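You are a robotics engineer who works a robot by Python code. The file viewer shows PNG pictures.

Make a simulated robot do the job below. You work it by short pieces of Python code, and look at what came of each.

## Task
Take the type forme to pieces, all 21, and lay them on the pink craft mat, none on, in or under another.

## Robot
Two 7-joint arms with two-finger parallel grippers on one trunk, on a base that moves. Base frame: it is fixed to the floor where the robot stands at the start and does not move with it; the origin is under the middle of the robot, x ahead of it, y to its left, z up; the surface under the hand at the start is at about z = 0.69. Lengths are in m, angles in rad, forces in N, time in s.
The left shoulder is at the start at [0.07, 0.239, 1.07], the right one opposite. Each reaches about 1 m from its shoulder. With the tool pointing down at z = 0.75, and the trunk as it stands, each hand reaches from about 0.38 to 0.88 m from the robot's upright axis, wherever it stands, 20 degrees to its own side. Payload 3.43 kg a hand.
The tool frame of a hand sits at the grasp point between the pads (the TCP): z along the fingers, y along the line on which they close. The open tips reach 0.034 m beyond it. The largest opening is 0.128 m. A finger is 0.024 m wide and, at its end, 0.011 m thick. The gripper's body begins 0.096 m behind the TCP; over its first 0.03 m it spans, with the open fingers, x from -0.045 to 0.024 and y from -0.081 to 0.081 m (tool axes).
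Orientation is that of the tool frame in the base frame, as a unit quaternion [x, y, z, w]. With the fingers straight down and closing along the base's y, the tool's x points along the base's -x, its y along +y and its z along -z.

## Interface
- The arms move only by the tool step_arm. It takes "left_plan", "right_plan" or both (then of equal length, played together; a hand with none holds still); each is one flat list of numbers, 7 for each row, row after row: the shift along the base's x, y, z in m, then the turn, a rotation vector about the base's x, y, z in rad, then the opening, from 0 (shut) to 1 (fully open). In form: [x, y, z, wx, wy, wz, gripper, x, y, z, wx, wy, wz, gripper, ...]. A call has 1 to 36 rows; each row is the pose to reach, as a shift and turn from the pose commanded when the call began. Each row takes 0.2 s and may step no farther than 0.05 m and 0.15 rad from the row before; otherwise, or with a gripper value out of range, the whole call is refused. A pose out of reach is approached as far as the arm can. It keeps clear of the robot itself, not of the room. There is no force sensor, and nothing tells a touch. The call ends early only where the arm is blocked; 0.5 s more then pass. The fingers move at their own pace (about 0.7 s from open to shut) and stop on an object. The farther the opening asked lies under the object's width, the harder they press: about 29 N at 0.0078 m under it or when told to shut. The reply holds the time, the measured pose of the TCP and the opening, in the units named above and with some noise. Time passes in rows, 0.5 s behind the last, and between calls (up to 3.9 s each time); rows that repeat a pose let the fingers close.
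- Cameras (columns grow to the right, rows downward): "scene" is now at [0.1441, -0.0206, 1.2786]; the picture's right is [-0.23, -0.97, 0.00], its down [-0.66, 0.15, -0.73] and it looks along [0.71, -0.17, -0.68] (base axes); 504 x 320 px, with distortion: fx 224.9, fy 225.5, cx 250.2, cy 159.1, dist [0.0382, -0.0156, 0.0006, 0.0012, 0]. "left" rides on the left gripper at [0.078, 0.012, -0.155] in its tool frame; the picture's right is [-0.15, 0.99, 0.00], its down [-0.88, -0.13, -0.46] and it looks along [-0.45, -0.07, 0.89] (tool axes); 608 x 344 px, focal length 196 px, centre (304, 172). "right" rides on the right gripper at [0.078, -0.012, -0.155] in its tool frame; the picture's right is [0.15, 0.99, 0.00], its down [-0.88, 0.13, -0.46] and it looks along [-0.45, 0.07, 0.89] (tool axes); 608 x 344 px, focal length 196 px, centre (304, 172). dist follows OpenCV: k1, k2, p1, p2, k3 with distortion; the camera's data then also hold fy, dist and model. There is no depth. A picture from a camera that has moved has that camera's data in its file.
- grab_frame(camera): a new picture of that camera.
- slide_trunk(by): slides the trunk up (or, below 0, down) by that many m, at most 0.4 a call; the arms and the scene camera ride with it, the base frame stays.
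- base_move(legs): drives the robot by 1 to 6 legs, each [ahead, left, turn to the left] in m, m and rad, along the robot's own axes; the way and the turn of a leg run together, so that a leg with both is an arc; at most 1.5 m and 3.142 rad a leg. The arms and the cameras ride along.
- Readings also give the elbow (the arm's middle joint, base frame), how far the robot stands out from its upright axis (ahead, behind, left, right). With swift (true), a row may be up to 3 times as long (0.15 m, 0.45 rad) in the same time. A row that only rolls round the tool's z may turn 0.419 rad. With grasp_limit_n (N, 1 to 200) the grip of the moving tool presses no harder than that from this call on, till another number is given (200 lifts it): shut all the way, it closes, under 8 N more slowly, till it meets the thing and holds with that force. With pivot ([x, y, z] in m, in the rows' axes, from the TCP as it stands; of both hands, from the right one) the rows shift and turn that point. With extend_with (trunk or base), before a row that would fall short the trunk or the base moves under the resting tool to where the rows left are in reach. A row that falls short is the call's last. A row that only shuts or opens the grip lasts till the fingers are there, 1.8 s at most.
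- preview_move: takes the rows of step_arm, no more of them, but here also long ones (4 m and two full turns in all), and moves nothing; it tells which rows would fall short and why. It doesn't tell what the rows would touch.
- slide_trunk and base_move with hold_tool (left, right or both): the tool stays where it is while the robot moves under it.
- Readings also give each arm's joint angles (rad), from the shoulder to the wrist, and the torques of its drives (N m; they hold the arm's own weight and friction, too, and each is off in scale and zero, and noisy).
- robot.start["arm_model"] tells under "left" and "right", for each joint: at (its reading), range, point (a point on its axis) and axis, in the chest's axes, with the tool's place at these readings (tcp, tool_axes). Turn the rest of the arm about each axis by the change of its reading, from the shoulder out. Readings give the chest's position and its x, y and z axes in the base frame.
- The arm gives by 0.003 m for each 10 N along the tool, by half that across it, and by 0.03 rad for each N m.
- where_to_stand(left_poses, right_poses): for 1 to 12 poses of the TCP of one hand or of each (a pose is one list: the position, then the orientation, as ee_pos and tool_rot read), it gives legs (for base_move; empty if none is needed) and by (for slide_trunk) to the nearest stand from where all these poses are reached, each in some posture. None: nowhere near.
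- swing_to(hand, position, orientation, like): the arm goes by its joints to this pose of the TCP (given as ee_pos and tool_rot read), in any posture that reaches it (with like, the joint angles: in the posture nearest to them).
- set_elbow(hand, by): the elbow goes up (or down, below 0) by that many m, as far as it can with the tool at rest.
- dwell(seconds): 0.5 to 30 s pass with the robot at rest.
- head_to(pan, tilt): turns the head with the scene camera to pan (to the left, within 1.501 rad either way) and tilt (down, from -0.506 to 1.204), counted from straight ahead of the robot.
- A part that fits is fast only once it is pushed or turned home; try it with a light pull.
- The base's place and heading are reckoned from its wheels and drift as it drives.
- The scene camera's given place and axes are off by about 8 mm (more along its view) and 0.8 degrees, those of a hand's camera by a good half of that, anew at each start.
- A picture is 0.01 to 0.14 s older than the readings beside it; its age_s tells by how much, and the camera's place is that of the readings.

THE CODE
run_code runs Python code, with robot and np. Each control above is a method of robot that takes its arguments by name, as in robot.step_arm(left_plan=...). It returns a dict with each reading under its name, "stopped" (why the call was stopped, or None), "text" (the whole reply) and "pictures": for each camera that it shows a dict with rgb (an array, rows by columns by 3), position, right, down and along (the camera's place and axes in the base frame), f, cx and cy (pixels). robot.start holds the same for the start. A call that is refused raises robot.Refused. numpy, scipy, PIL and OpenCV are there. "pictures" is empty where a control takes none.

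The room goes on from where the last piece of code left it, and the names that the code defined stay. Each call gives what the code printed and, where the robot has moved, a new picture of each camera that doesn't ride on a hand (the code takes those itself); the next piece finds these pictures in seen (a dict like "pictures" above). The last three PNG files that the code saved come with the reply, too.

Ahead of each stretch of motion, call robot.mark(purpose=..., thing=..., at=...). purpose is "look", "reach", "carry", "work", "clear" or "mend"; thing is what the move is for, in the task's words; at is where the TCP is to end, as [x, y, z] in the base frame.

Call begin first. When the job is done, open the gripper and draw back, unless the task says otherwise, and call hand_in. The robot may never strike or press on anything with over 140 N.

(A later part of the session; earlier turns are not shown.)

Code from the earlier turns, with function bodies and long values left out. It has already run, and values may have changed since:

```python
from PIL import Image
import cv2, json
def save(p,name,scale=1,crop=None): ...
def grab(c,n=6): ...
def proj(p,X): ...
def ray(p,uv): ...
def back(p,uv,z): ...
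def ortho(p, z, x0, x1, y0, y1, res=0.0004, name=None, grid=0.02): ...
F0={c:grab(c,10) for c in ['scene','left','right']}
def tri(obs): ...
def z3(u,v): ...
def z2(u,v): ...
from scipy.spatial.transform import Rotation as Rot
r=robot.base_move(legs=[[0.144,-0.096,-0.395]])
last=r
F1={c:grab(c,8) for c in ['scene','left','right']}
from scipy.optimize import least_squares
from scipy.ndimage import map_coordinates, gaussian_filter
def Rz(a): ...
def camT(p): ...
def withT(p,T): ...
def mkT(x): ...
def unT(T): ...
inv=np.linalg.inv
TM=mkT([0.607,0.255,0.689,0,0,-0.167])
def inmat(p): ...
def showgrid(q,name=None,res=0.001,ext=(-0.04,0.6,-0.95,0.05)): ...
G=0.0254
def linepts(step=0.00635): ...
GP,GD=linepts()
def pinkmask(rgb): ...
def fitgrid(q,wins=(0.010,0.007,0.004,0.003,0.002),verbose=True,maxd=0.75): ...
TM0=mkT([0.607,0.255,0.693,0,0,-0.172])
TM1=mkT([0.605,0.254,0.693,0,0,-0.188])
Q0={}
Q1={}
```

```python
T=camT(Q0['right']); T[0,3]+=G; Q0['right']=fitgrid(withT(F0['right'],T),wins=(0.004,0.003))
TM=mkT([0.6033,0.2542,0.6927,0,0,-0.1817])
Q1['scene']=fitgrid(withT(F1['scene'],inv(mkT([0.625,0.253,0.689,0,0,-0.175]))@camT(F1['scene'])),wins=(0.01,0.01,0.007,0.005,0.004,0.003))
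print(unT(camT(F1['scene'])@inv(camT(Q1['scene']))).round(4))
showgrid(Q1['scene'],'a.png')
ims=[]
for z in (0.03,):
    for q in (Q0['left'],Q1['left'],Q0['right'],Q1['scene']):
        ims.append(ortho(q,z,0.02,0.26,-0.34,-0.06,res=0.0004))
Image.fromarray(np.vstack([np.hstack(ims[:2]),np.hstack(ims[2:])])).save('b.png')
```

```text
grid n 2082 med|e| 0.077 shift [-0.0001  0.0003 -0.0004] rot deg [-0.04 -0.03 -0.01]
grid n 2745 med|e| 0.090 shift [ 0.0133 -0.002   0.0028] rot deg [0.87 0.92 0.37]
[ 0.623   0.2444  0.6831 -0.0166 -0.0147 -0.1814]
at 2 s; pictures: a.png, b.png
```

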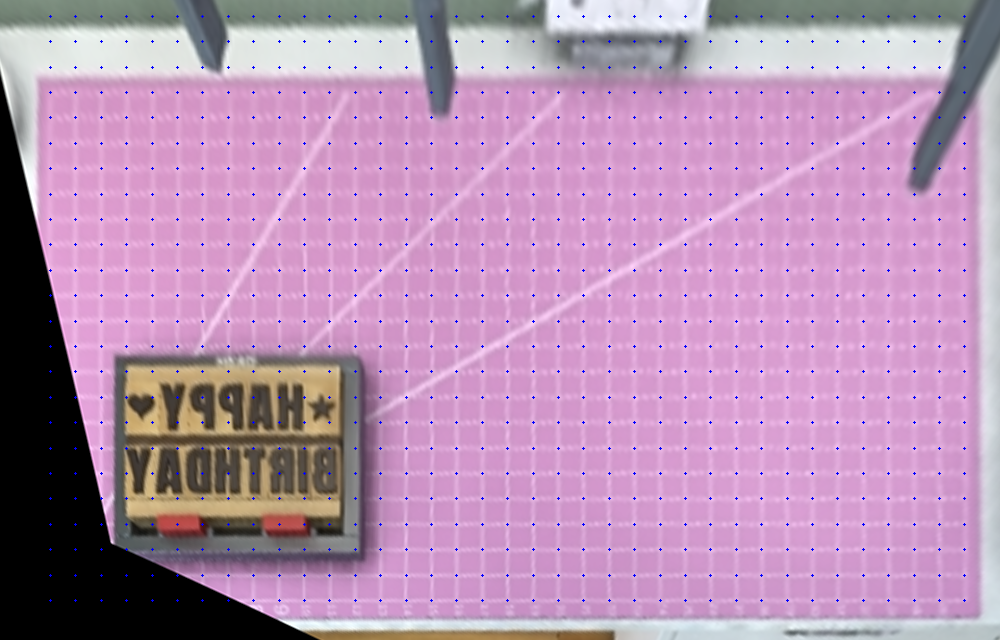

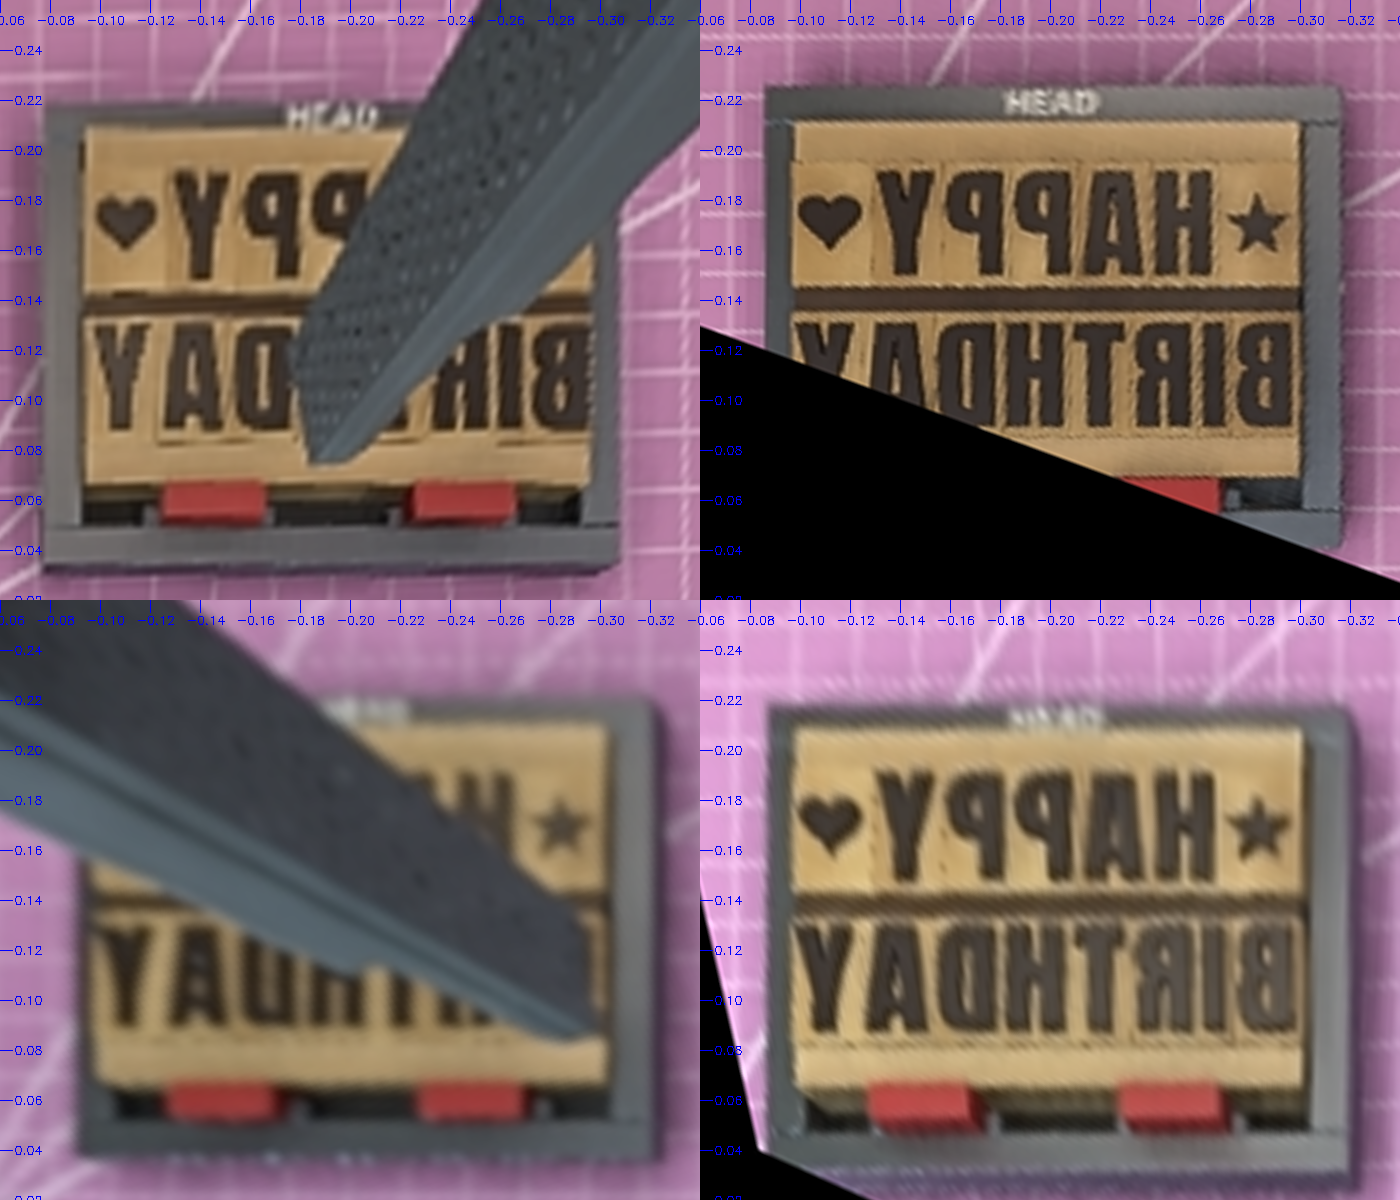

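```python
def toolT(r,h='left'):
    T=np.eye(4); T[:3,:3]=Rot.from_quat(r[h+'_tool_rot']).as_matrix(); T[:3,3]=r[h+'_ee_pos']; return T
Xn0=inv(toolT(robot.start))@camT(F0['left']); Xn1=inv(toolT(last))@camT(F1['left'])
print(Xn0.round(4)); print(Xn1.round(4))
Xn=np.eye(4); Xn[:3,3]=[0.078,0.012,-0.155]
al=np.array([-0.078,-0.012,0.155]); al/=np.linalg.norm(al); rt=np.array([-0.012,0.078,0]); rt/=np.linalg.norm(rt)
print(al,rt,np.cross(al,rt))
ct=withT(F1['left'],Xn1)
im=cv2.resize(F1['left']['rgb'],None,fx=8,fy=8,interpolation=cv2.INTER_CUBIC)
for sy in (-1,1):
    for x in (-0.012,0.012):
        for y in (0.064,0.075):
            for z in (0.034,0,-0.03):
                u=proj(ct,[x,sy*y,z]); cv2.circle(im,(int((u[0]+.5)*8),int((u[1]+.5)*8)),3,(255,255,0) if y<0.07 else (0,255,255),-1)
Image.fromarray(np.hstack([im[145*8:245*8,175*8:260*8],im[125*8:225*8,360*8:445*8]])).save('a.png')
r=robot.grab_frame(camera='left'); print(r['text'],r['taken'])
```

```text
[[-0.1433 -0.8803 -0.4523  0.0774]
 [ 0.9897 -0.1275 -0.0655  0.0101]
 [ 0.     -0.457   0.8894 -0.1545]
 [ 0.      0.      0.      1.    ]]
[[-0.1483 -0.8794 -0.4523  0.0773]
 [ 0.9889 -0.1319 -0.0678  0.0121]
 [-0.     -0.4574  0.8893 -0.156 ]
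 [ 0.      0.      0.      1.    ]]
[-0.44844623 -0.06899173  0.89114315] [-0.15205718  0.9883717   0.        ] [-0.88078067 -0.13550472 -0.45372225]
taken
at 2 s; pictures: a.png
```

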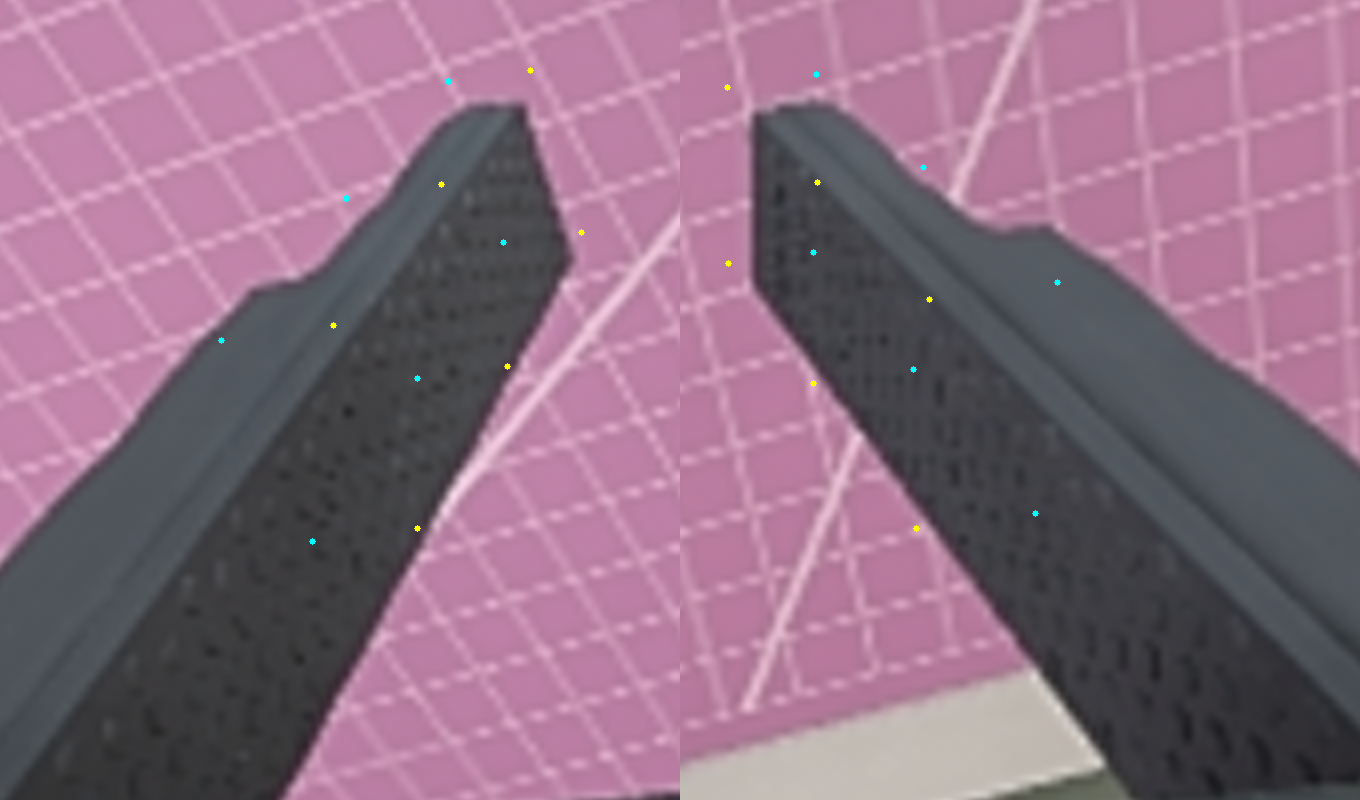

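```python
from scipy.spatial.transform import Slerp
D0=np.diag([-1.,1,-1])
Xn=np.eye(4); Xn[:3,3]=[0.0775,0.0115,-0.155]; Xn[:3,:3]=Rot.from_matrix([Xn0[:3,:3],Xn1[:3,:3]]).mean().as_matrix()
TM=mkT([0.6033,0.2542,0.690,0,0,-0.1817])
def pose(u,v,z,psi=0.,tilt=None):
    T=np.eye(4); R=Rz(psi)@D0
    if tilt is not None: R=Rot.from_rotvec(tilt).as_matrix()@R
    T[:3,:3]=R; T[:3,3]=[u,v,z]; return TM@T
CMD=toolT(last); GRIP=1.0
LOG=[]
def rows_from(Ts,gs):
    out=[]
    for T,g in zip(Ts,gs):
        out+=list(T[:3,3]-CMD[:3,3])+list(Rot.from_matrix(T[:3,:3]@CMD[:3,:3].T).as_rotvec())+[float(np.clip(g,0,1))]
    return [float(x) for x in out]
def interp(A,B,s):
    T=np.eye(4); T[:3,3]=A[:3,3]*(1-s)+B[:3,3]*s
    T[:3,:3]=Rot.from_rotvec(s*Rot.from_matrix(B[:3,:3]@A[:3,:3].T).as_rotvec()).as_matrix()@A[:3,:3]; return T
def ang(A,B): return np.linalg.norm(Rot.from_matrix(B[:3,:3]@A[:3,:3].T).as_rotvec())
def seg(A,B,g0,g1,step=0.04,astep=0.13,ease=True,n=None):
    d=np.linalg.norm(A[:3,3]-B[:3,3]); a=ang(A,B); k=1.2 if ease else 1
    if n is None: n=max(1,int(np.ceil(k*max(d/step,a/astep))))
    t=np.arange(1,n+1)/n
    s=(0.6*t+0.4*(3*t*t-2*t**3)) if ease else t
    return [interp(A,B,x) for x in s],[g0+(g1-g0)*x for x in t]
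def play(Ts,gs,**kw):
    global CMD,GRIP,last
    r=robot.step_arm(left_plan=rows_from(Ts,gs),**kw); last=r
    CMD=Ts[-1].copy(); GRIP=gs[-1]
    m=inv(TM)@toolT(r); c=inv(TM)@CMD
    print('t',r['t'],'stopped',r['stopped'],'mat pos',m[:3,3].round(4),'err',(m[:3,3]-c[:3,3]).round(4),'rot err',Rot.from_matrix(m[:3,:3]@c[:3,:3].T).as_rotvec().round(3),'w',r['left_width'])
    if r['stopped']: print(r['text'])
    return r
def W(w): return w/0.128
B=pose(0.056,-0.247,0.10)
Ts,gs=seg(CMD,B,1.0,W(0.056))
print(robot.preview_move(left_plan=rows_from(Ts,gs))['text'])
robot.mark(purpose='reach',thing='right quoin',at=list(B[:3,3]))
r=play(Ts,gs); print(r['text'])
F2=grab('left',10); save(F2,'l.png',2)
Q2=fitgrid(withT(F2,inv(mkT([0.6033,0.2542,0.6927,0,0,-0.1817]))@camT(F2)))
print(unT(camT(F2)@inv(camT(Q2))).round(4))
ortho(Q2,0.027,0.02,0.26,-0.34,-0.06,res=0.00025,name='a.png');
```

```text
every row is in reach
t 4.5 stopped None mat pos [ 0.0561 -0.2461  0.1024] err [0.0001 0.0009 0.0024] rot err [ 0.001 -0.006  0.001] w 0.056
t: 4.5
left_ee_pos: [0.614, 0.002, 0.7924]
left_tool_rot: [0.09, 0.996, 0.0, 0.003]
left_width: 0.056
left_joint angles: [1.435, 1.133, -1.559, 2.424, -1.702, 1.541, -1.642]
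left_joint torques: [19.79, 2.57, 6.77, -2.28, 0.17, 0.29, -0.02]
left_elbow: [0.6116, 0.342, 1.0438]
right_ee_pos: [0.5661, -0.5291, 0.9818]
right_tool_rot: [0.191, 0.981, 0.0, -0.001]
right_width: 0.128
right_joint angles: [1.529, 0.67, -1.093, 1.869, -1.466, 2.011, -1.929]
right_joint torques: [27.57, 1.8, 8.87, 1.23, -0.18, 0.38, 0.37]
right_elbow: [0.3324, -0.7316, 1.0725]
left joints allow a turn about the tool's z of: [1.222, -4.538]
trunk travel left (down, up): [-0.55, 0.39]
robot x, y, heading: [0.1212, -0.1205, -0.386]
stands out: [0.616, 0.299, 0.682, 0.565]
chest position: [0.1274, -0.1233, 1.0724]
chest axes: [[0.9264, -0.3765, -0.0037], [0.3765, 0.9264, -0.0005], [0.0036, -0.0009, 1.0]]
head pan, tilt: [-0.229, 0.744]
grid n 1311 med|e| 0.112 shift [ 0.002  -0.0025 -0.0006] rot deg [ 0.16  0.29 -0.06]
[ 0.6027  0.2562  0.6927 -0.0032 -0.0048 -0.1807]
at 5 s; pictures: scene, l.png, a.png
```

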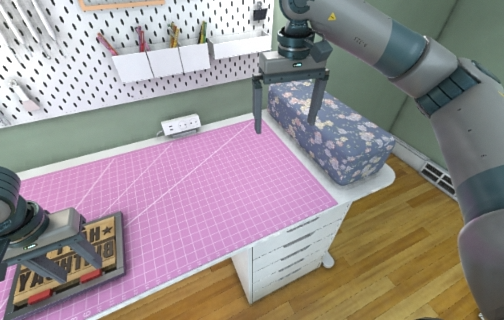

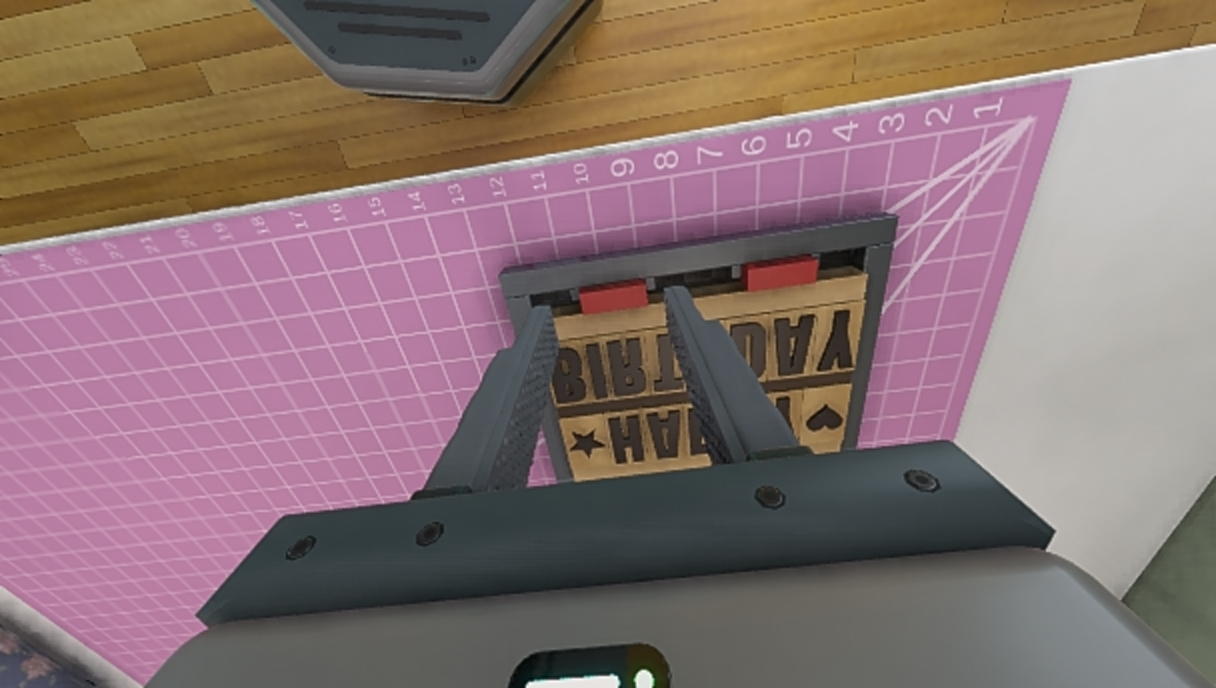

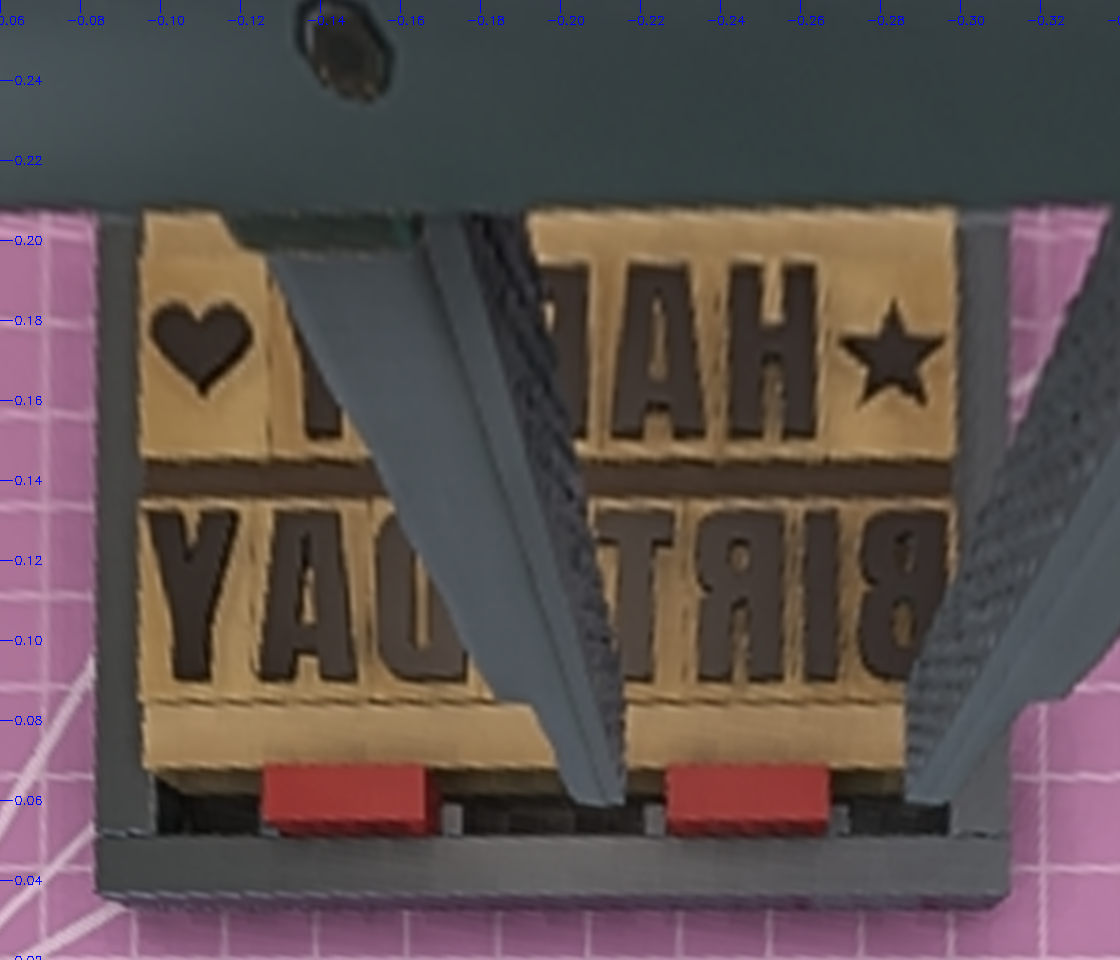

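```python
def zoom(p,box,s=8,name=None,marks=None,gain=1.0):
    x0,y0,x1,y1=box
    im=cv2.resize(p['rgb'][y0:y1,x0:x1],None,fx=s,fy=s,interpolation=cv2.INTER_CUBIC)
    if gain!=1: im=(255*(im/255.)**(1/gain)).astype(np.uint8)
    im=im.copy()
    for x in range((x0+9)//10*10,x1,10):
        c=int((x-x0+.5)*s); cv2.line(im,(c,0),(c,8),(255,255,0),1); cv2.putText(im,str(x),(c-12,20),0,0.4,(255,255,0),1)
    for y in range((y0+9)//10*10,y1,10):
        c=int((y-y0+.5)*s); cv2.line(im,(0,c),(8,c),(255,255,0),1); cv2.putText(im,str(y),(10,c+4),0,0.4,(255,255,0),1)
    if marks is not None:
        for u in np.reshape(marks,(-1,2)): cv2.circle(im,(int((u[0]-x0+.5)*s),int((u[1]-y0+.5)*s)),2,(0,255,255),-1)
    if name: Image.fromarray(im).save(name)
    return im
zoom(F2,(245,95,455,245),7,'a.png',gain=1.4)
zoom(F1['scene'],(0,205,135,320),10,'b.png',gain=1.2)
zoom(F1['left'],(295,0,465,125),8,'c.png',gain=1.3);
```

```text
at 5 s; pictures: a.png, b.png, c.png
```

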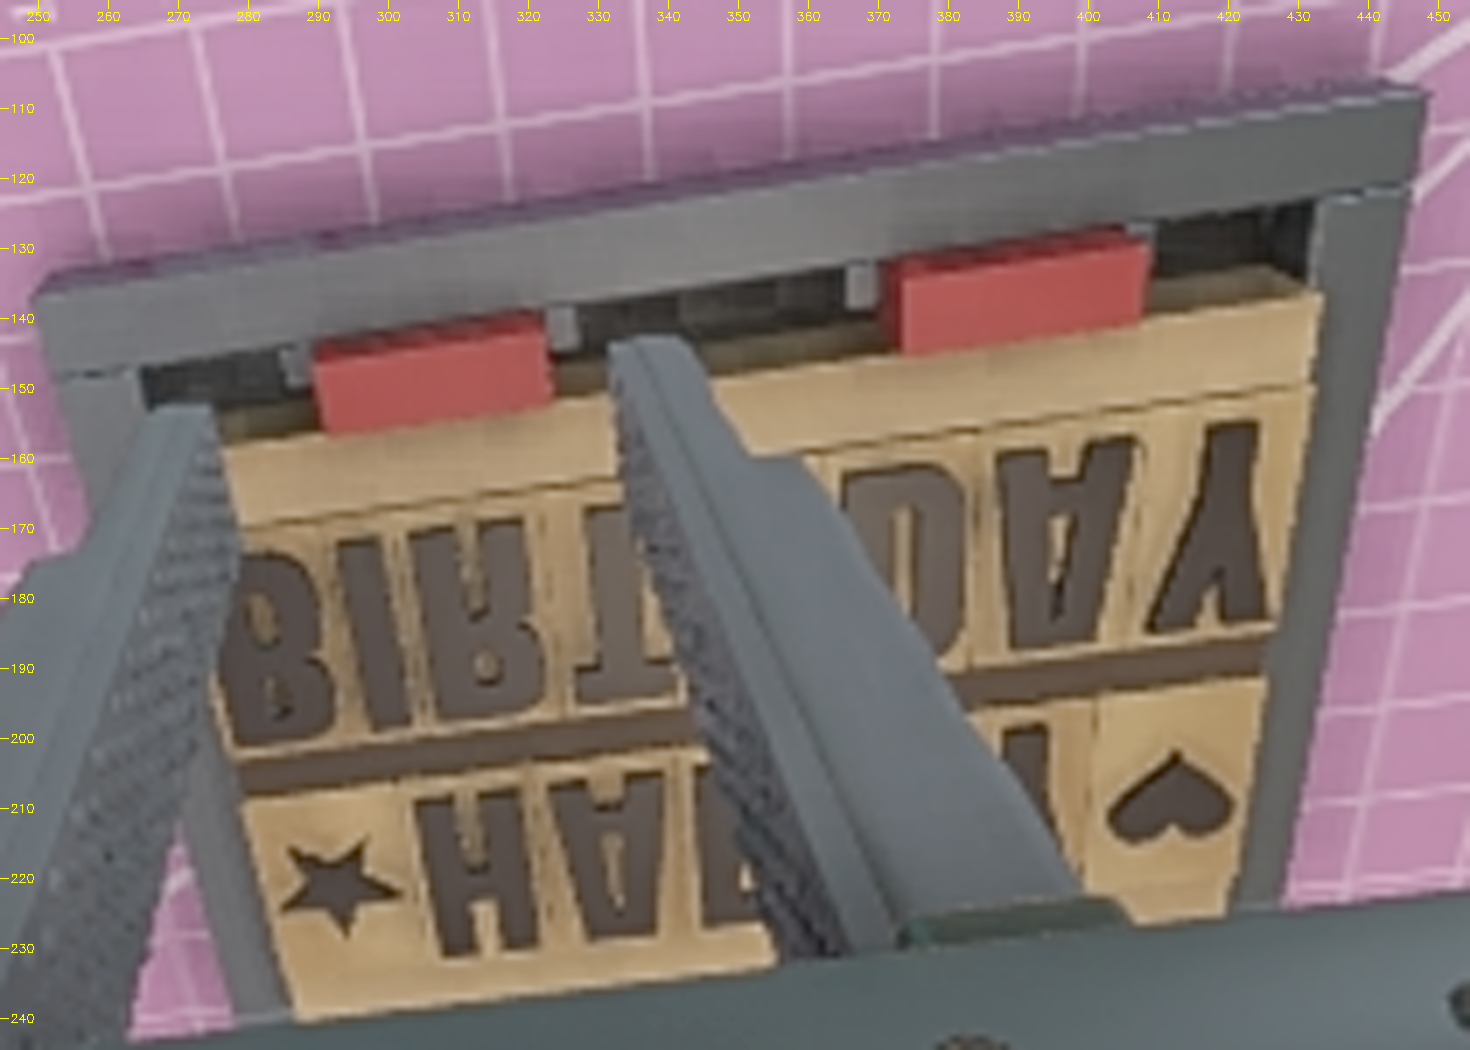

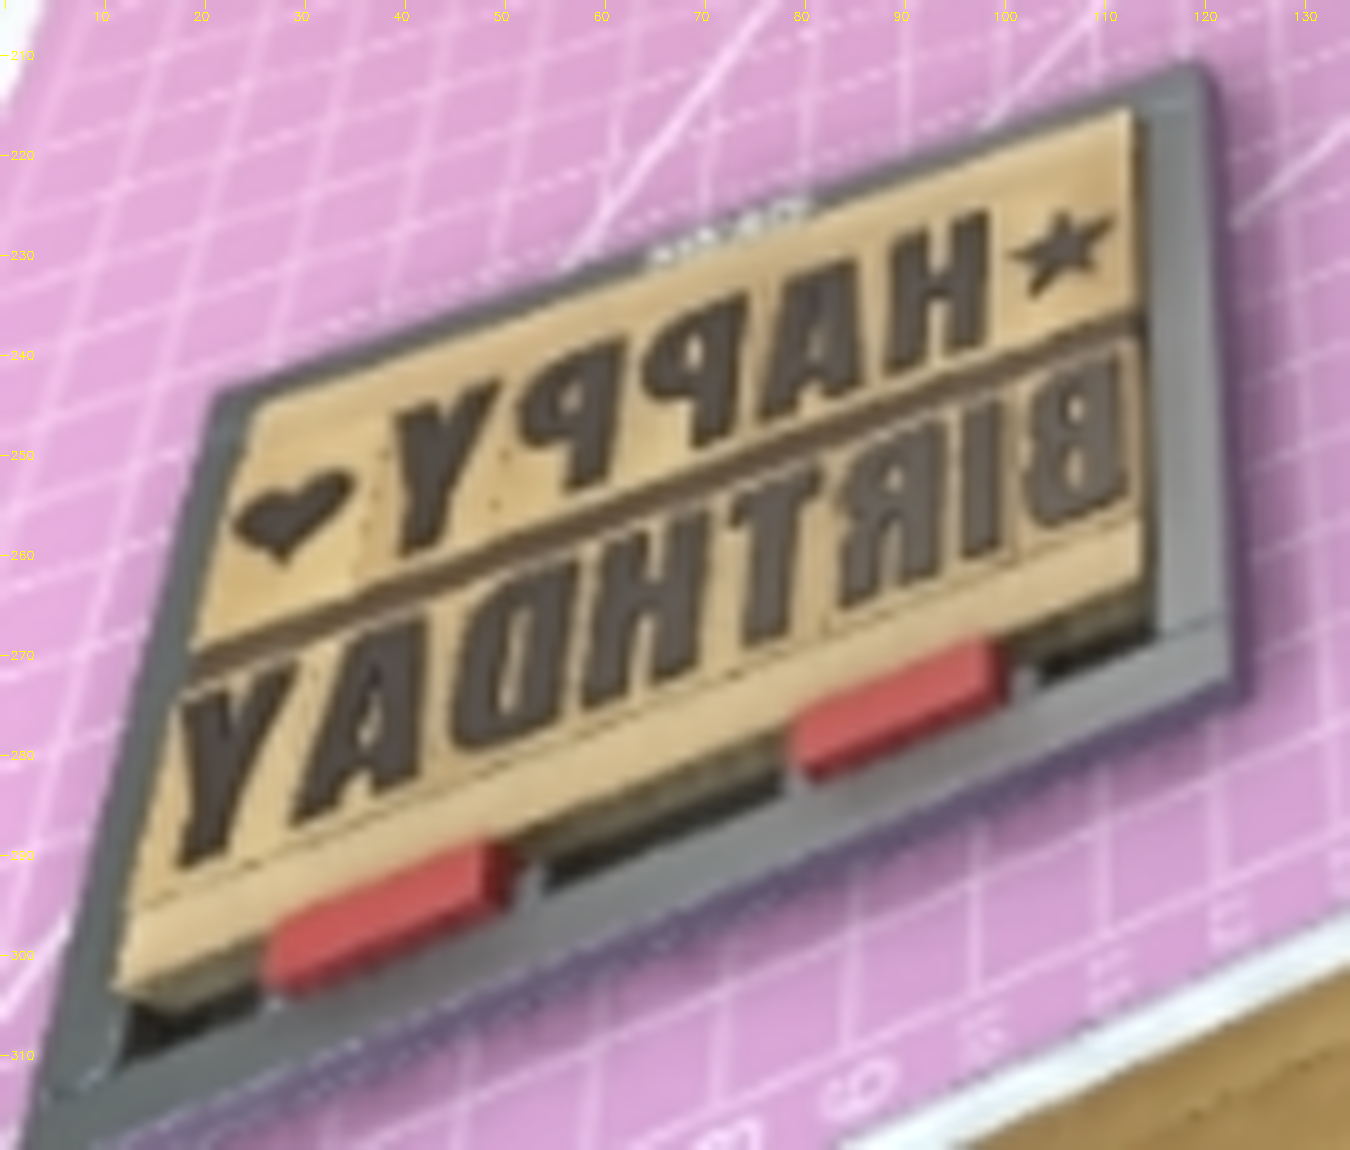

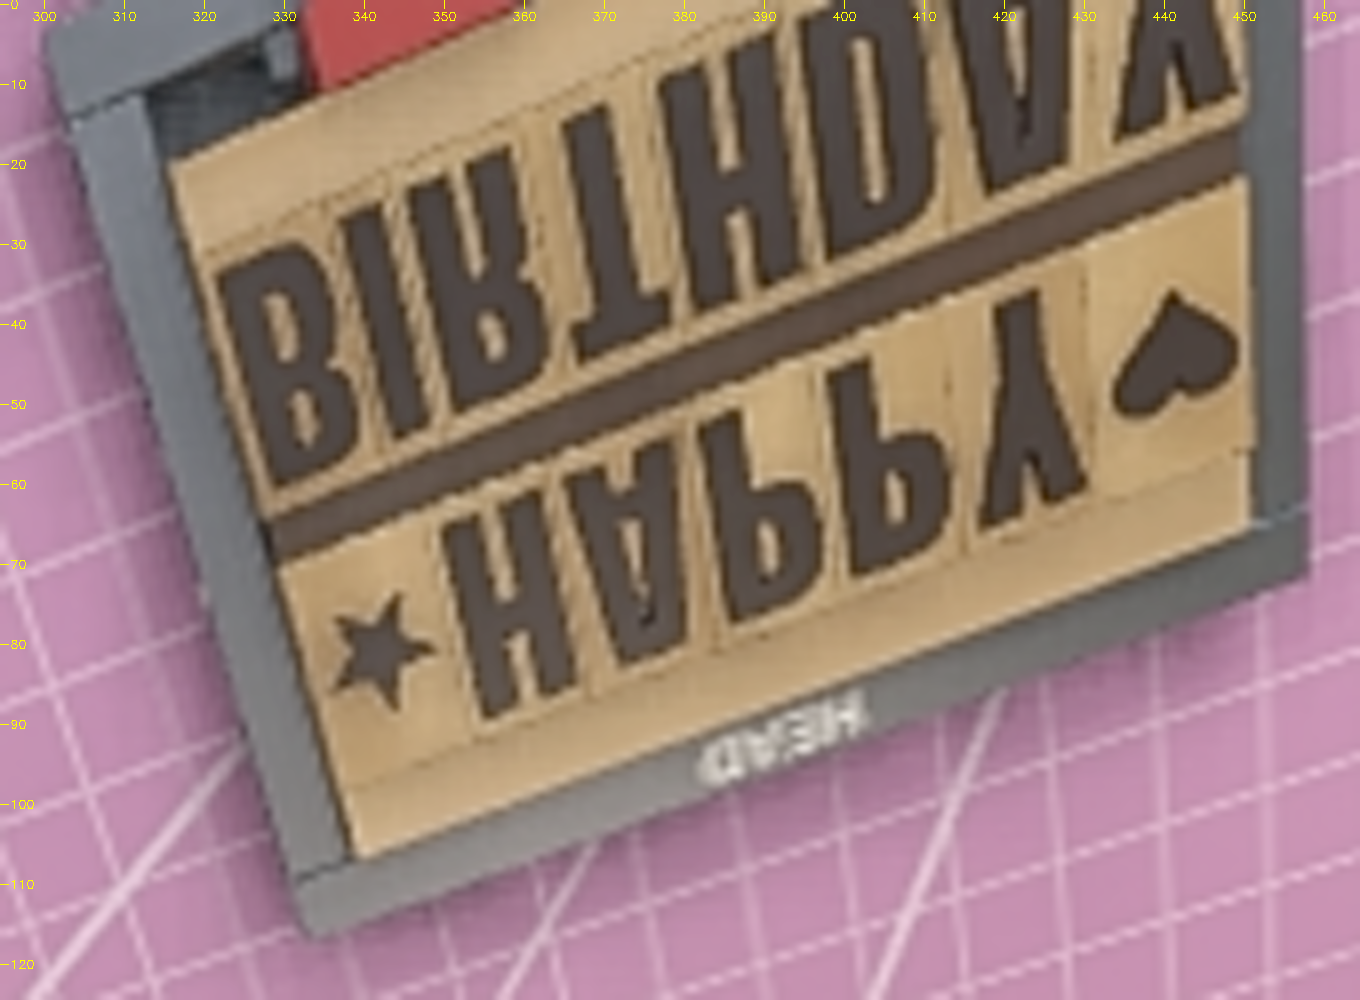

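```python
def zp(x0,y0,s): return lambda a,b: np.array([x0+a/s-.5,y0+b/s-.5])
a2=zp(245,95,7); as1=zp(0,205,10); a1=zp(295,0,8); a0=zp(168,128,8); ar=zp(330,125,8)
qs=Q1['scene'];q1=Q1['left'];q0=Q0['left'];qr=Q0['right']
pts={
'furn near-left':[(Q2,a2(1324,294)),(qs,as1(110,990)),(q0,a0(915,226)),(qr,ar(938,398))],
'furn near-right':[(q1,a1(170,165)),(qs,as1(1141,578)),(q0,a0(153,198))],
'head furn far-right':[(q1,a1(360,858)),(qs,as1(1131,104)),(qr,ar(128,578))],
'head furn far-left':[(q1,a1(1250,525)),(qs,as1(258,408)),(q0,a0(920,655))],
'quoinR far-right':[(Q2,a2(325,436)),(q1,a1(318,93)),(qs,as1(985,632)),(q0,a0(272,208))],
'quoinR far-left':[(Q2,a2(553,400)),(qs,as1(787,712)),(q0,a0(418,212))],
'quoinL far-right':[(Q2,a2(903,355)),(qs,as1(482,833)),(q0,a0(645,220))],
'quoinL far-left':[(Q2,a2(1143,320)),(qs,as1(266,920)),(q0,a0(797,222))],
'quoinL near-left':[(Q2,a2(1150,238)),(q0,a0(802,173))],
'quoinL near-right':[(Q2,a2(902,272)),(q0,a0(640,170))],
'chase in near-left':[(Q2,a2(1315,200)),(qs,as1(112,1072)),(q0,a0(920,163))],
'chase in near-right':[(Q2,a2(137,368)),(qs,as1(1160,636)),(q0,a0(152,142)),(q1,a1(143,96))],
'chase out near-left':[(Q2,a2(1428,92)),(q0,a0(980,112)),(qr,ar(1025,322))],
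'chase out near-right':[(Q2,a2(30,296)),(q0,a0(77,86)),(qs,as1(1234,676))],
'heart tip':[(Q2,a2(1177,750)),(q1,a1(1174,288)),(qs,as1(282,567)),(q0,a0(866,515))],
'heart near-left':[(Q2,a2(1267,677)),(q1,a1(1247,178)),(qs,as1(190,652)),(q0,a0(920,475))],
'star near-right':[(Q2,a2(243,800)),(q1,a1(278,568)),(qs,as1(1136,308))],
'Y far-left':[(Q2,a2(1275,635)),(q1,a1(1243,122)),(q0,a0(918,441))],
}
for k,o in pts.items():
    X,e=tri(o); print(k,X.round(4),np.abs(e).max())
# hand-eye
tips=[([0.012,-0.064,0.034],(240.1,157.4)),([-0.012,-0.064,0.034],(246.25,177.0)),([0.012,0.064,0.034],(368.6,138.75)),([-0.012,0.064,0.034],(368.6,160.4)),
      ([0.012,-0.028,0.034],a2(213,403)),([-0.012,-0.028,0.034],a2(243,558)),([0.012,0.028,0.034],a2(609,346))]
def rs(x): 
    c=withT(F2,Xn@mkT(x)); return np.concatenate([proj(c,P)-np.array(u) for P,u in tips]+[x[:3]/0.005*0.4,x[3:]/0.008*0.4])
o=least_squares(rs,np.zeros(6)); print(o.x.round(4),o.fun.round(2)); print((Xn@mkT(o.x)).round(4))
```

```text
furn near-left [ 0.069  -0.094   0.0248] 0.3
furn near-right [ 0.0684 -0.2985  0.0243] 0.1
head furn far-right [ 0.2118 -0.2992  0.025 ] 0.8
head furn far-left [ 0.2119 -0.0949  0.0258] 0.2
quoinR far-right [ 0.0686 -0.2666  0.0273] 0.7
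quoinR far-left [ 0.0674 -0.2261  0.0296] 0.5
quoinL far-right [ 0.068  -0.166   0.0292] 0.5
quoinL far-left [ 0.0677 -0.1255  0.0289] 0.7
quoinL near-left [ 0.0551 -0.1241  0.0241] 0.1
quoinL near-right [ 0.0541 -0.1663  0.0273] 0.4
chase in near-left [ 0.0541 -0.0933  0.0179] 0.5
chase in near-right [ 0.0549 -0.2996  0.0176] 0.4
chase out near-left [ 0.0399 -0.077   0.0155] 0.6
chase out near-right [ 0.0391 -0.3154  0.0169] 0.5
heart tip [ 0.1605 -0.11    0.0271] 0.4
heart near-left [ 0.1463 -0.094   0.0261] 0.3
star near-right [ 0.1459 -0.2988  0.025 ] 0.5
Y far-left [ 0.1362 -0.0943  0.0259] 0.5
[-0.0008 -0.0036  0.0056  0.0009  0.0006  0.0046] [-0.35 -0.31  0.24  0.8  -0.04 -0.21 -0.02  0.73 -0.08 -0.03  0.6  -0.97
 -0.32 -0.01 -0.07 -0.28  0.45  0.04  0.03  0.23]
[[-0.1496 -0.8796 -0.4516  0.0782]
 [ 0.9887 -0.1343 -0.0659  0.0108]
 [-0.0027 -0.4564  0.8898 -0.1484]
 [ 0.      0.      0.      1.    ]]
at 5 s; pictures: none, as the robot has not moved
```

```python
Xn=np.eye(4); Xn[:3,3]=[0.0776,0.0116,-0.155]; Xn[:3,:3]=Rot.from_matrix([Xn0[:3,:3],Xn1[:3,:3],(inv(toolT(last))@camT(F2))[:3,:3]]).mean().as_matrix()
print((inv(toolT(last))@camT(F2)).round(4))
FR=grab('right',10)
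print((inv(toolT(last,'right'))@camT(FR)).round(4)); print((inv(toolT(robot.start,'right'))@camT(F0['right'])).round(4))
# reading noise
ps=np.array([robot.grab_frame(camera='left')['pictures']['left']['position'] for i in range(8)]); print(ps.std(0))
zoom(FR,(190,120,430,230),6,'a.png',gain=1.2)
QR=fitgrid(withT(FR,inv(mkT([0.607,0.257,0.687,0,0,-0.187]))@camT(FR))); print(unT(camT(FR)@inv(camT(QR))).round(4))
showgrid(QR,'b.png');
```

```text
[[-0.1479 -0.8803 -0.4507  0.0796]
 [ 0.989  -0.131  -0.0687  0.0111]
 [ 0.0014 -0.4559  0.89   -0.1541]
 [ 0.      0.      0.      1.    ]]
[[ 0.1457 -0.8809 -0.4504  0.0779]
 [ 0.9893  0.1303  0.0654 -0.0118]
 [ 0.0011 -0.4551  0.8905 -0.1545]
 [ 0.      0.      0.      1.    ]]
[[ 0.147  -0.8802 -0.4513  0.0777]
 [ 0.9891  0.1308  0.0671 -0.012 ]
 [-0.     -0.4563  0.8898 -0.1545]
 [ 0.      0.      0.      1.    ]]
[0.00000000e+00 3.46944695e-18 1.11022302e-16]
grid n 2020 med|e| 0.121 shift [ 0.0018 -0.0029 -0.0013] rot deg [ 0.2   0.16 -0.04]
[ 0.6062  0.2585  0.6856 -0.0037 -0.0024 -0.1864]
at 5 s; pictures: a.png, b.png
```

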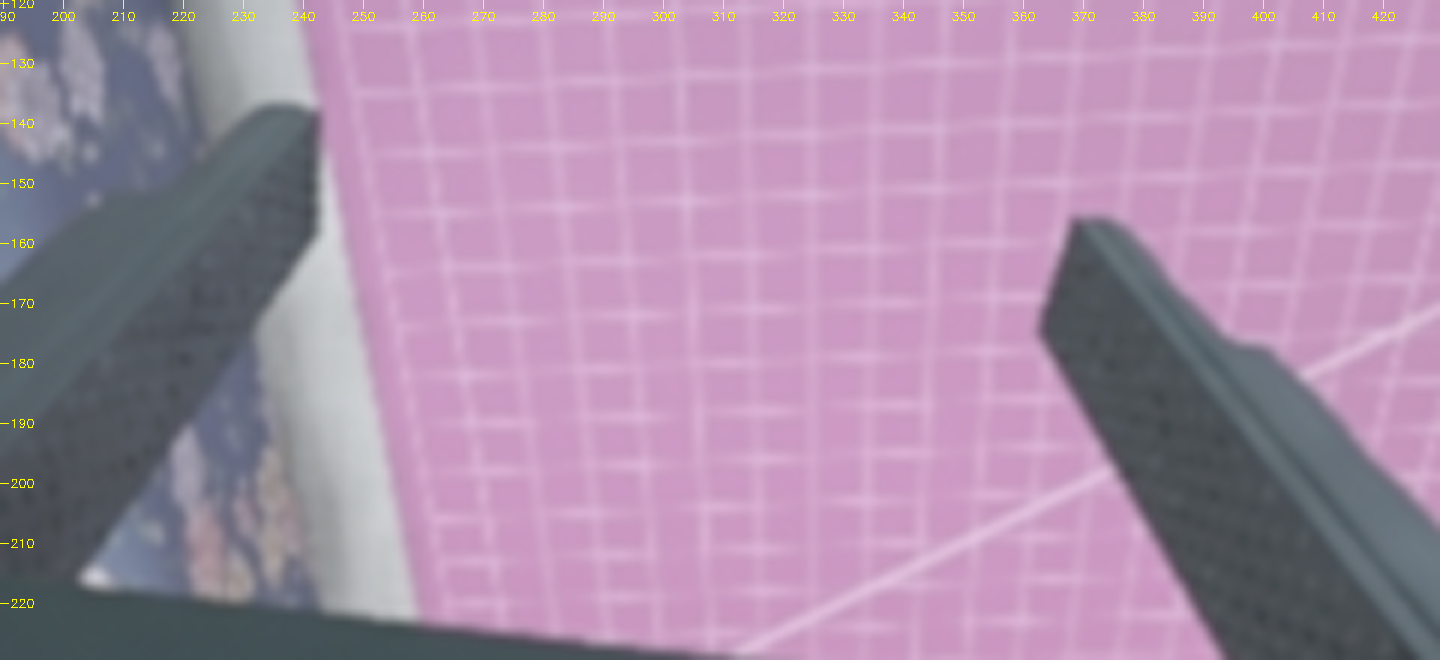

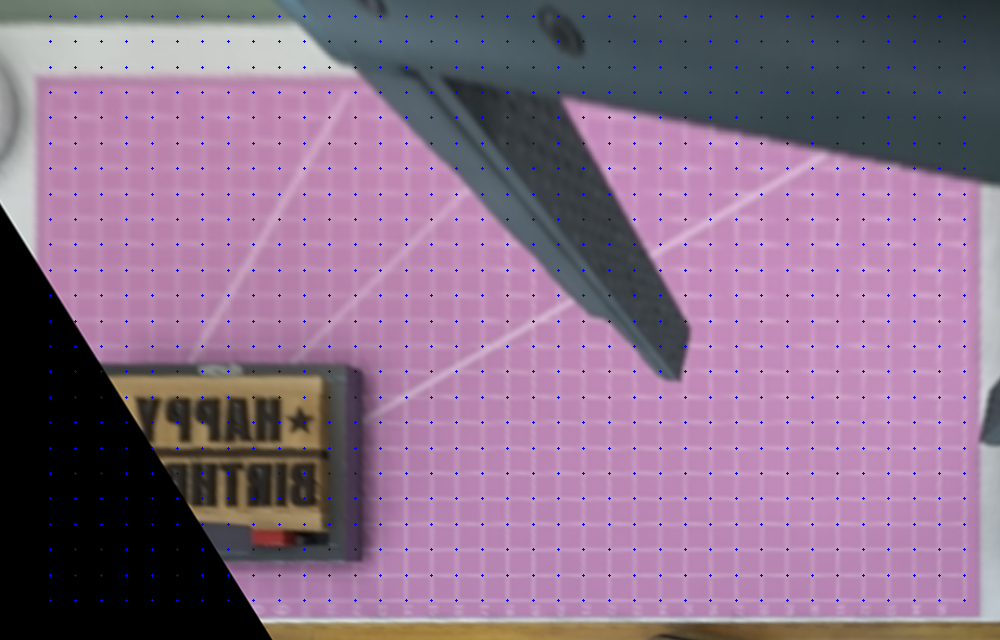

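```python
def nomX(s):
    T=np.eye(4); T[:3,3]=[0.0778,s*0.0117,-0.1548]
    al=np.array([-0.451,-s*0.0670,0.890]); al/=np.linalg.norm(al); rt=np.array([-s*0.0670,0.451,0]); rt/=np.linalg.norm(rt)
    T[:3,:3]=np.stack([rt,np.cross(al,rt),al],1); return T
XN={'left':nomX(1),'right':nomX(-1)}
aR=zp(190,120,6)
TIPS={'left':tips,'right':[([0.012,-0.064,0.034],aR(321,113)),([-0.012,-0.064,0.034],aR(319,236)),([0.012,0.064,0.034],aR(1071,216)),([-0.012,0.064,0.034],aR(1037,333))]}
OBS=[('left',camT(F0['left']),camT(Q0['left']),0),('right',camT(F0['right']),camT(Q0['right']),0),('left',camT(F1['left']),camT(Q1['left']),1),('left',camT(F2),camT(Q2),1),('right',camT(FR),camT(QR),1)]
def calib(verbose=True):
    global TM,DX
    def rs(x):
        dX={'left':mkT(x[:6]),'right':mkT(x[6:12])}
        Ms=[mkT([x[16],x[17],x[14],0,0,x[18]]),mkT([x[12],x[13],x[14],0,0,x[15]])]
        out=[x[:3]/0.005,x[3:6]/0.008,x[6:9]/0.005,x[9:12]/0.008]
        for h in ('left','right'):
            c=withT(F2,XN[h]@dX[h]); out+=[(proj(c,P)-np.array(u))/0.5 for P,u in TIPS[h]]
        for h,A,B,k in OBS:
            e=unT(inv(Ms[k]@B)@A@dX[h]); out+=[e[:3]/0.0008,e[3:]/0.002]
        return np.concatenate(out)
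    x0=np.zeros(19); x0[12:16]=[0.603,0.255,0.687,-0.182]; x0[16:]=[0.603,0.255,-0.182]
    o=least_squares(rs,x0,x_scale=0.001,loss='soft_l1'); x=o.x
    DX={'left':mkT(x[:6]),'right':mkT(x[6:12])}; TM=mkT([x[12],x[13],x[14],0,0,x[15]])
    if verbose: print('L',x[:6].round(4),'R',x[6:12].round(4),'TM',x[12:16].round(4)); print(o.fun[12:34].round(1)); print(o.fun[34:].reshape(-1,6).round(1))
calib()
def toolmat(q,h='left'): return camT(q)@inv(XN[h]@DX[h])
def psi_of(T): 
    return Rot.from_matrix(T[:3,:3]@D0).as_rotvec()
print(toolmat(Q2)[:3,3].round(4),psi_of(toolmat(Q2)).round(4)); c=inv(TM)@CMD; print(c[:3,3].round(4),psi_of(c).round(4))
c=inv(TM)@camT(F2)@inv(XN['left']); print(c[:3,3].round(4),psi_of(c).round(4))
```

```text
L [-0.0005 -0.0023  0.0058  0.0043 -0.0011  0.0054] R [-0.0021  0.      0.0002  0.0042  0.0037  0.0001] TM [ 0.6038  0.2562  0.6876 -0.1858]
[-0.9 -0.2  0.4  2.1 -0.3 -0.6 -0.   1.4 -0.4  0.2  1.1 -1.6 -0.9 -0.
  0.6 -1.9  0.8  1.3  0.8 -0.7 -0.9  0.9]
[[-1.2  0.7 -0.1  0.  -0.  -1.1]
 [ 1.8 -0.7  1.  -0.8  0.7  0.7]
 [-0.7  0.9 -0.2  0.1 -0.6  0.4]
 [-0.3 -0.9  0.3 -0.6 -0.2 -0. ]
 [ 2.7  0.5 -0.6  0.7  0.2 -0.4]]
[ 0.0556 -0.2485  0.1045] [-0.0002 -0.0047  0.0048]
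[ 0.0569 -0.2488  0.1024] [-0.     -0.      0.0041]
[ 0.0552 -0.2488  0.104 ] [-0.0008 -0.0057  0.0046]
at 5 s; pictures: none, as the robot has not moved
```

```python
ST={'left':{'cmd':CMD.copy(),'g':GRIP,'e':np.eye(4)},'right':{'cmd':camT(FR)@inv(XN['right']),'g':1.0,'e':np.eye(4)}}
ST['right']['cmd'][:3,:3]=Rz(-0.3855)@D0
TIP=0.034
def mp(u,v,z,psi=0.,tilt=None):
    "pose in mat frame; z is the height of the finger tips"
    T=np.eye(4); R=Rz(psi)@D0
    if tilt is not None: R=Rot.from_rotvec(tilt).as_matrix()@R
    T[:3,:3]=R; T[:3,3]=np.array([u,v,z])-R[:,2]*TIP; return T
def tocmd(h,T):
    e=ST[h]['e']; C=np.eye(4); C[:3,3]=T[:3,3]-e[:3,3]; C[:3,:3]=e[:3,:3].T@T[:3,:3]; return TM@C
def cur(h):
    "where the tool is believed to be, mat frame"
    C=inv(TM)@ST[h]['cmd']; e=ST[h]['e']; T=np.eye(4); T[:3,3]=C[:3,3]+e[:3,3]; T[:3,:3]=e[:3,:3]@C[:3,:3]; return T
def tip(T): return T[:3,3]+T[:3,2]*TIP
def rows(h,Ts,gs):
    C0=ST[h]['cmd']; out=[]
    for T,g in zip(Ts,gs):
        C=tocmd(h,T); out+=list(C[:3,3]-C0[:3,3])+list(Rot.from_matrix(C[:3,:3]@C0[:3,:3].T).as_rotvec())+[np.clip(g,0,1)]
    return [float(x) for x in out]
def run(left=None,right=None,preview=False,**kw):
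    global last
    pl={h:p for h,p in (('left',left),('right',right)) if p is not None}
    args={h+'_plan':rows(h,*p) for h,p in pl.items()}
    if preview: 
        t=robot.preview_move(**args)['text']; print(t); return t
    r=robot.step_arm(**args,**kw); last=r
    for h,p in pl.items():
        ST[h]['cmd']=tocmd(h,p[0][-1]); ST[h]['g']=p[1][-1]
        m=inv(TM)@toolT(r,h)
        print(h,'t',r['t'],'rows',len(p[0]),'tip',tip(m).round(4),'d',((tip(m)-tip(p[0][-1]))*1000).round(1),'w',r[h+'_width'])
    if r['stopped']: print('STOPPED',r['text']); raise RuntimeError(r['stopped'])
    return r
class P:
    def __init__(s,h): s.h=h; s.T=[]; s.g=[]; s.at=cur(h); s.gr=ST[h]['g']
    def to(s,B,w=None,**kw):
        g=s.gr if w is None else W(w); a,b=seg(s.at,B,s.gr,g,**kw); s.T+=a; s.g+=b; s.at=B; s.gr=g; return s
    def grip(s,w,n=1):
        s.gr=W(w); s.T+=[s.at]*n; s.g+=[s.gr]*n; return s
    def __call__(s): return s.T,s.g
def look(h='left',n=6,upd=True,log=True,wins=(0.005,0.003,0.002)):
    F=grab(h,n); T0=inv(TM)@camT(F)@DX[h]
    q=fitgrid(withT(F,T0),wins=wins,verbose=False)
    Tk=inv(TM)@camT(F)@inv(XN[h]); Tv=toolmat(q,h); C=inv(TM)@ST[h]['cmd']
    print(h,'fit',q['nfit'],round(q['err'],2),'tip vis',tip(Tv).round(4),psi_of(Tv).round(3),'vis-kin',((tip(Tv)-tip(Tk))*1000).round(1),'vis-cmd',((tip(Tv)-tip(C))*1000).round(1))
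    if log: OBS.append((h,camT(F),camT(q),1))
    if upd:
        e=np.eye(4); e[:3,3]=Tv[:3,3]-C[:3,3]; e[:3,:3]=Tv[:3,:3]@C[:3,:3].T; ST[h]['e']=e
    q['tool']=Tv; q['kin']=Tk
    return q
def mark(p,t,T): robot.mark(purpose=p,thing=t,at=[float(x) for x in (TM@T)[:3,3]])
q=look(log=False)
B=mp(0.054,-0.2464,0.0200)
mark('reach','right quoin',B)
run(left=P('left').to(B,w=0.052,step=0.015)())
q=look(upd=False); zoom(q,(245,95,455,245),6,'a.png',gain=1.3);
```

```text
left fit 1311 0.11 tip vis [ 0.0558 -0.2485  0.0705] [-0.    -0.005  0.005] vis-kin [0.4 0.3 0.5] vis-cmd [-1.1  0.3  2.1]
left t 5.9 rows 5 tip [ 0.0545 -0.2458  0.0237] d [0.5 0.6 3.7] w 0.0526
left fit 1042 0.11 tip vis [ 0.0544 -0.2447  0.0234] [ 0.    -0.    -0.004] vis-kin [-0.4 -0.1 -0.9] vis-cmd [-0.8  2.   5.5]
at 6 s; pictures: scene, a.png
```

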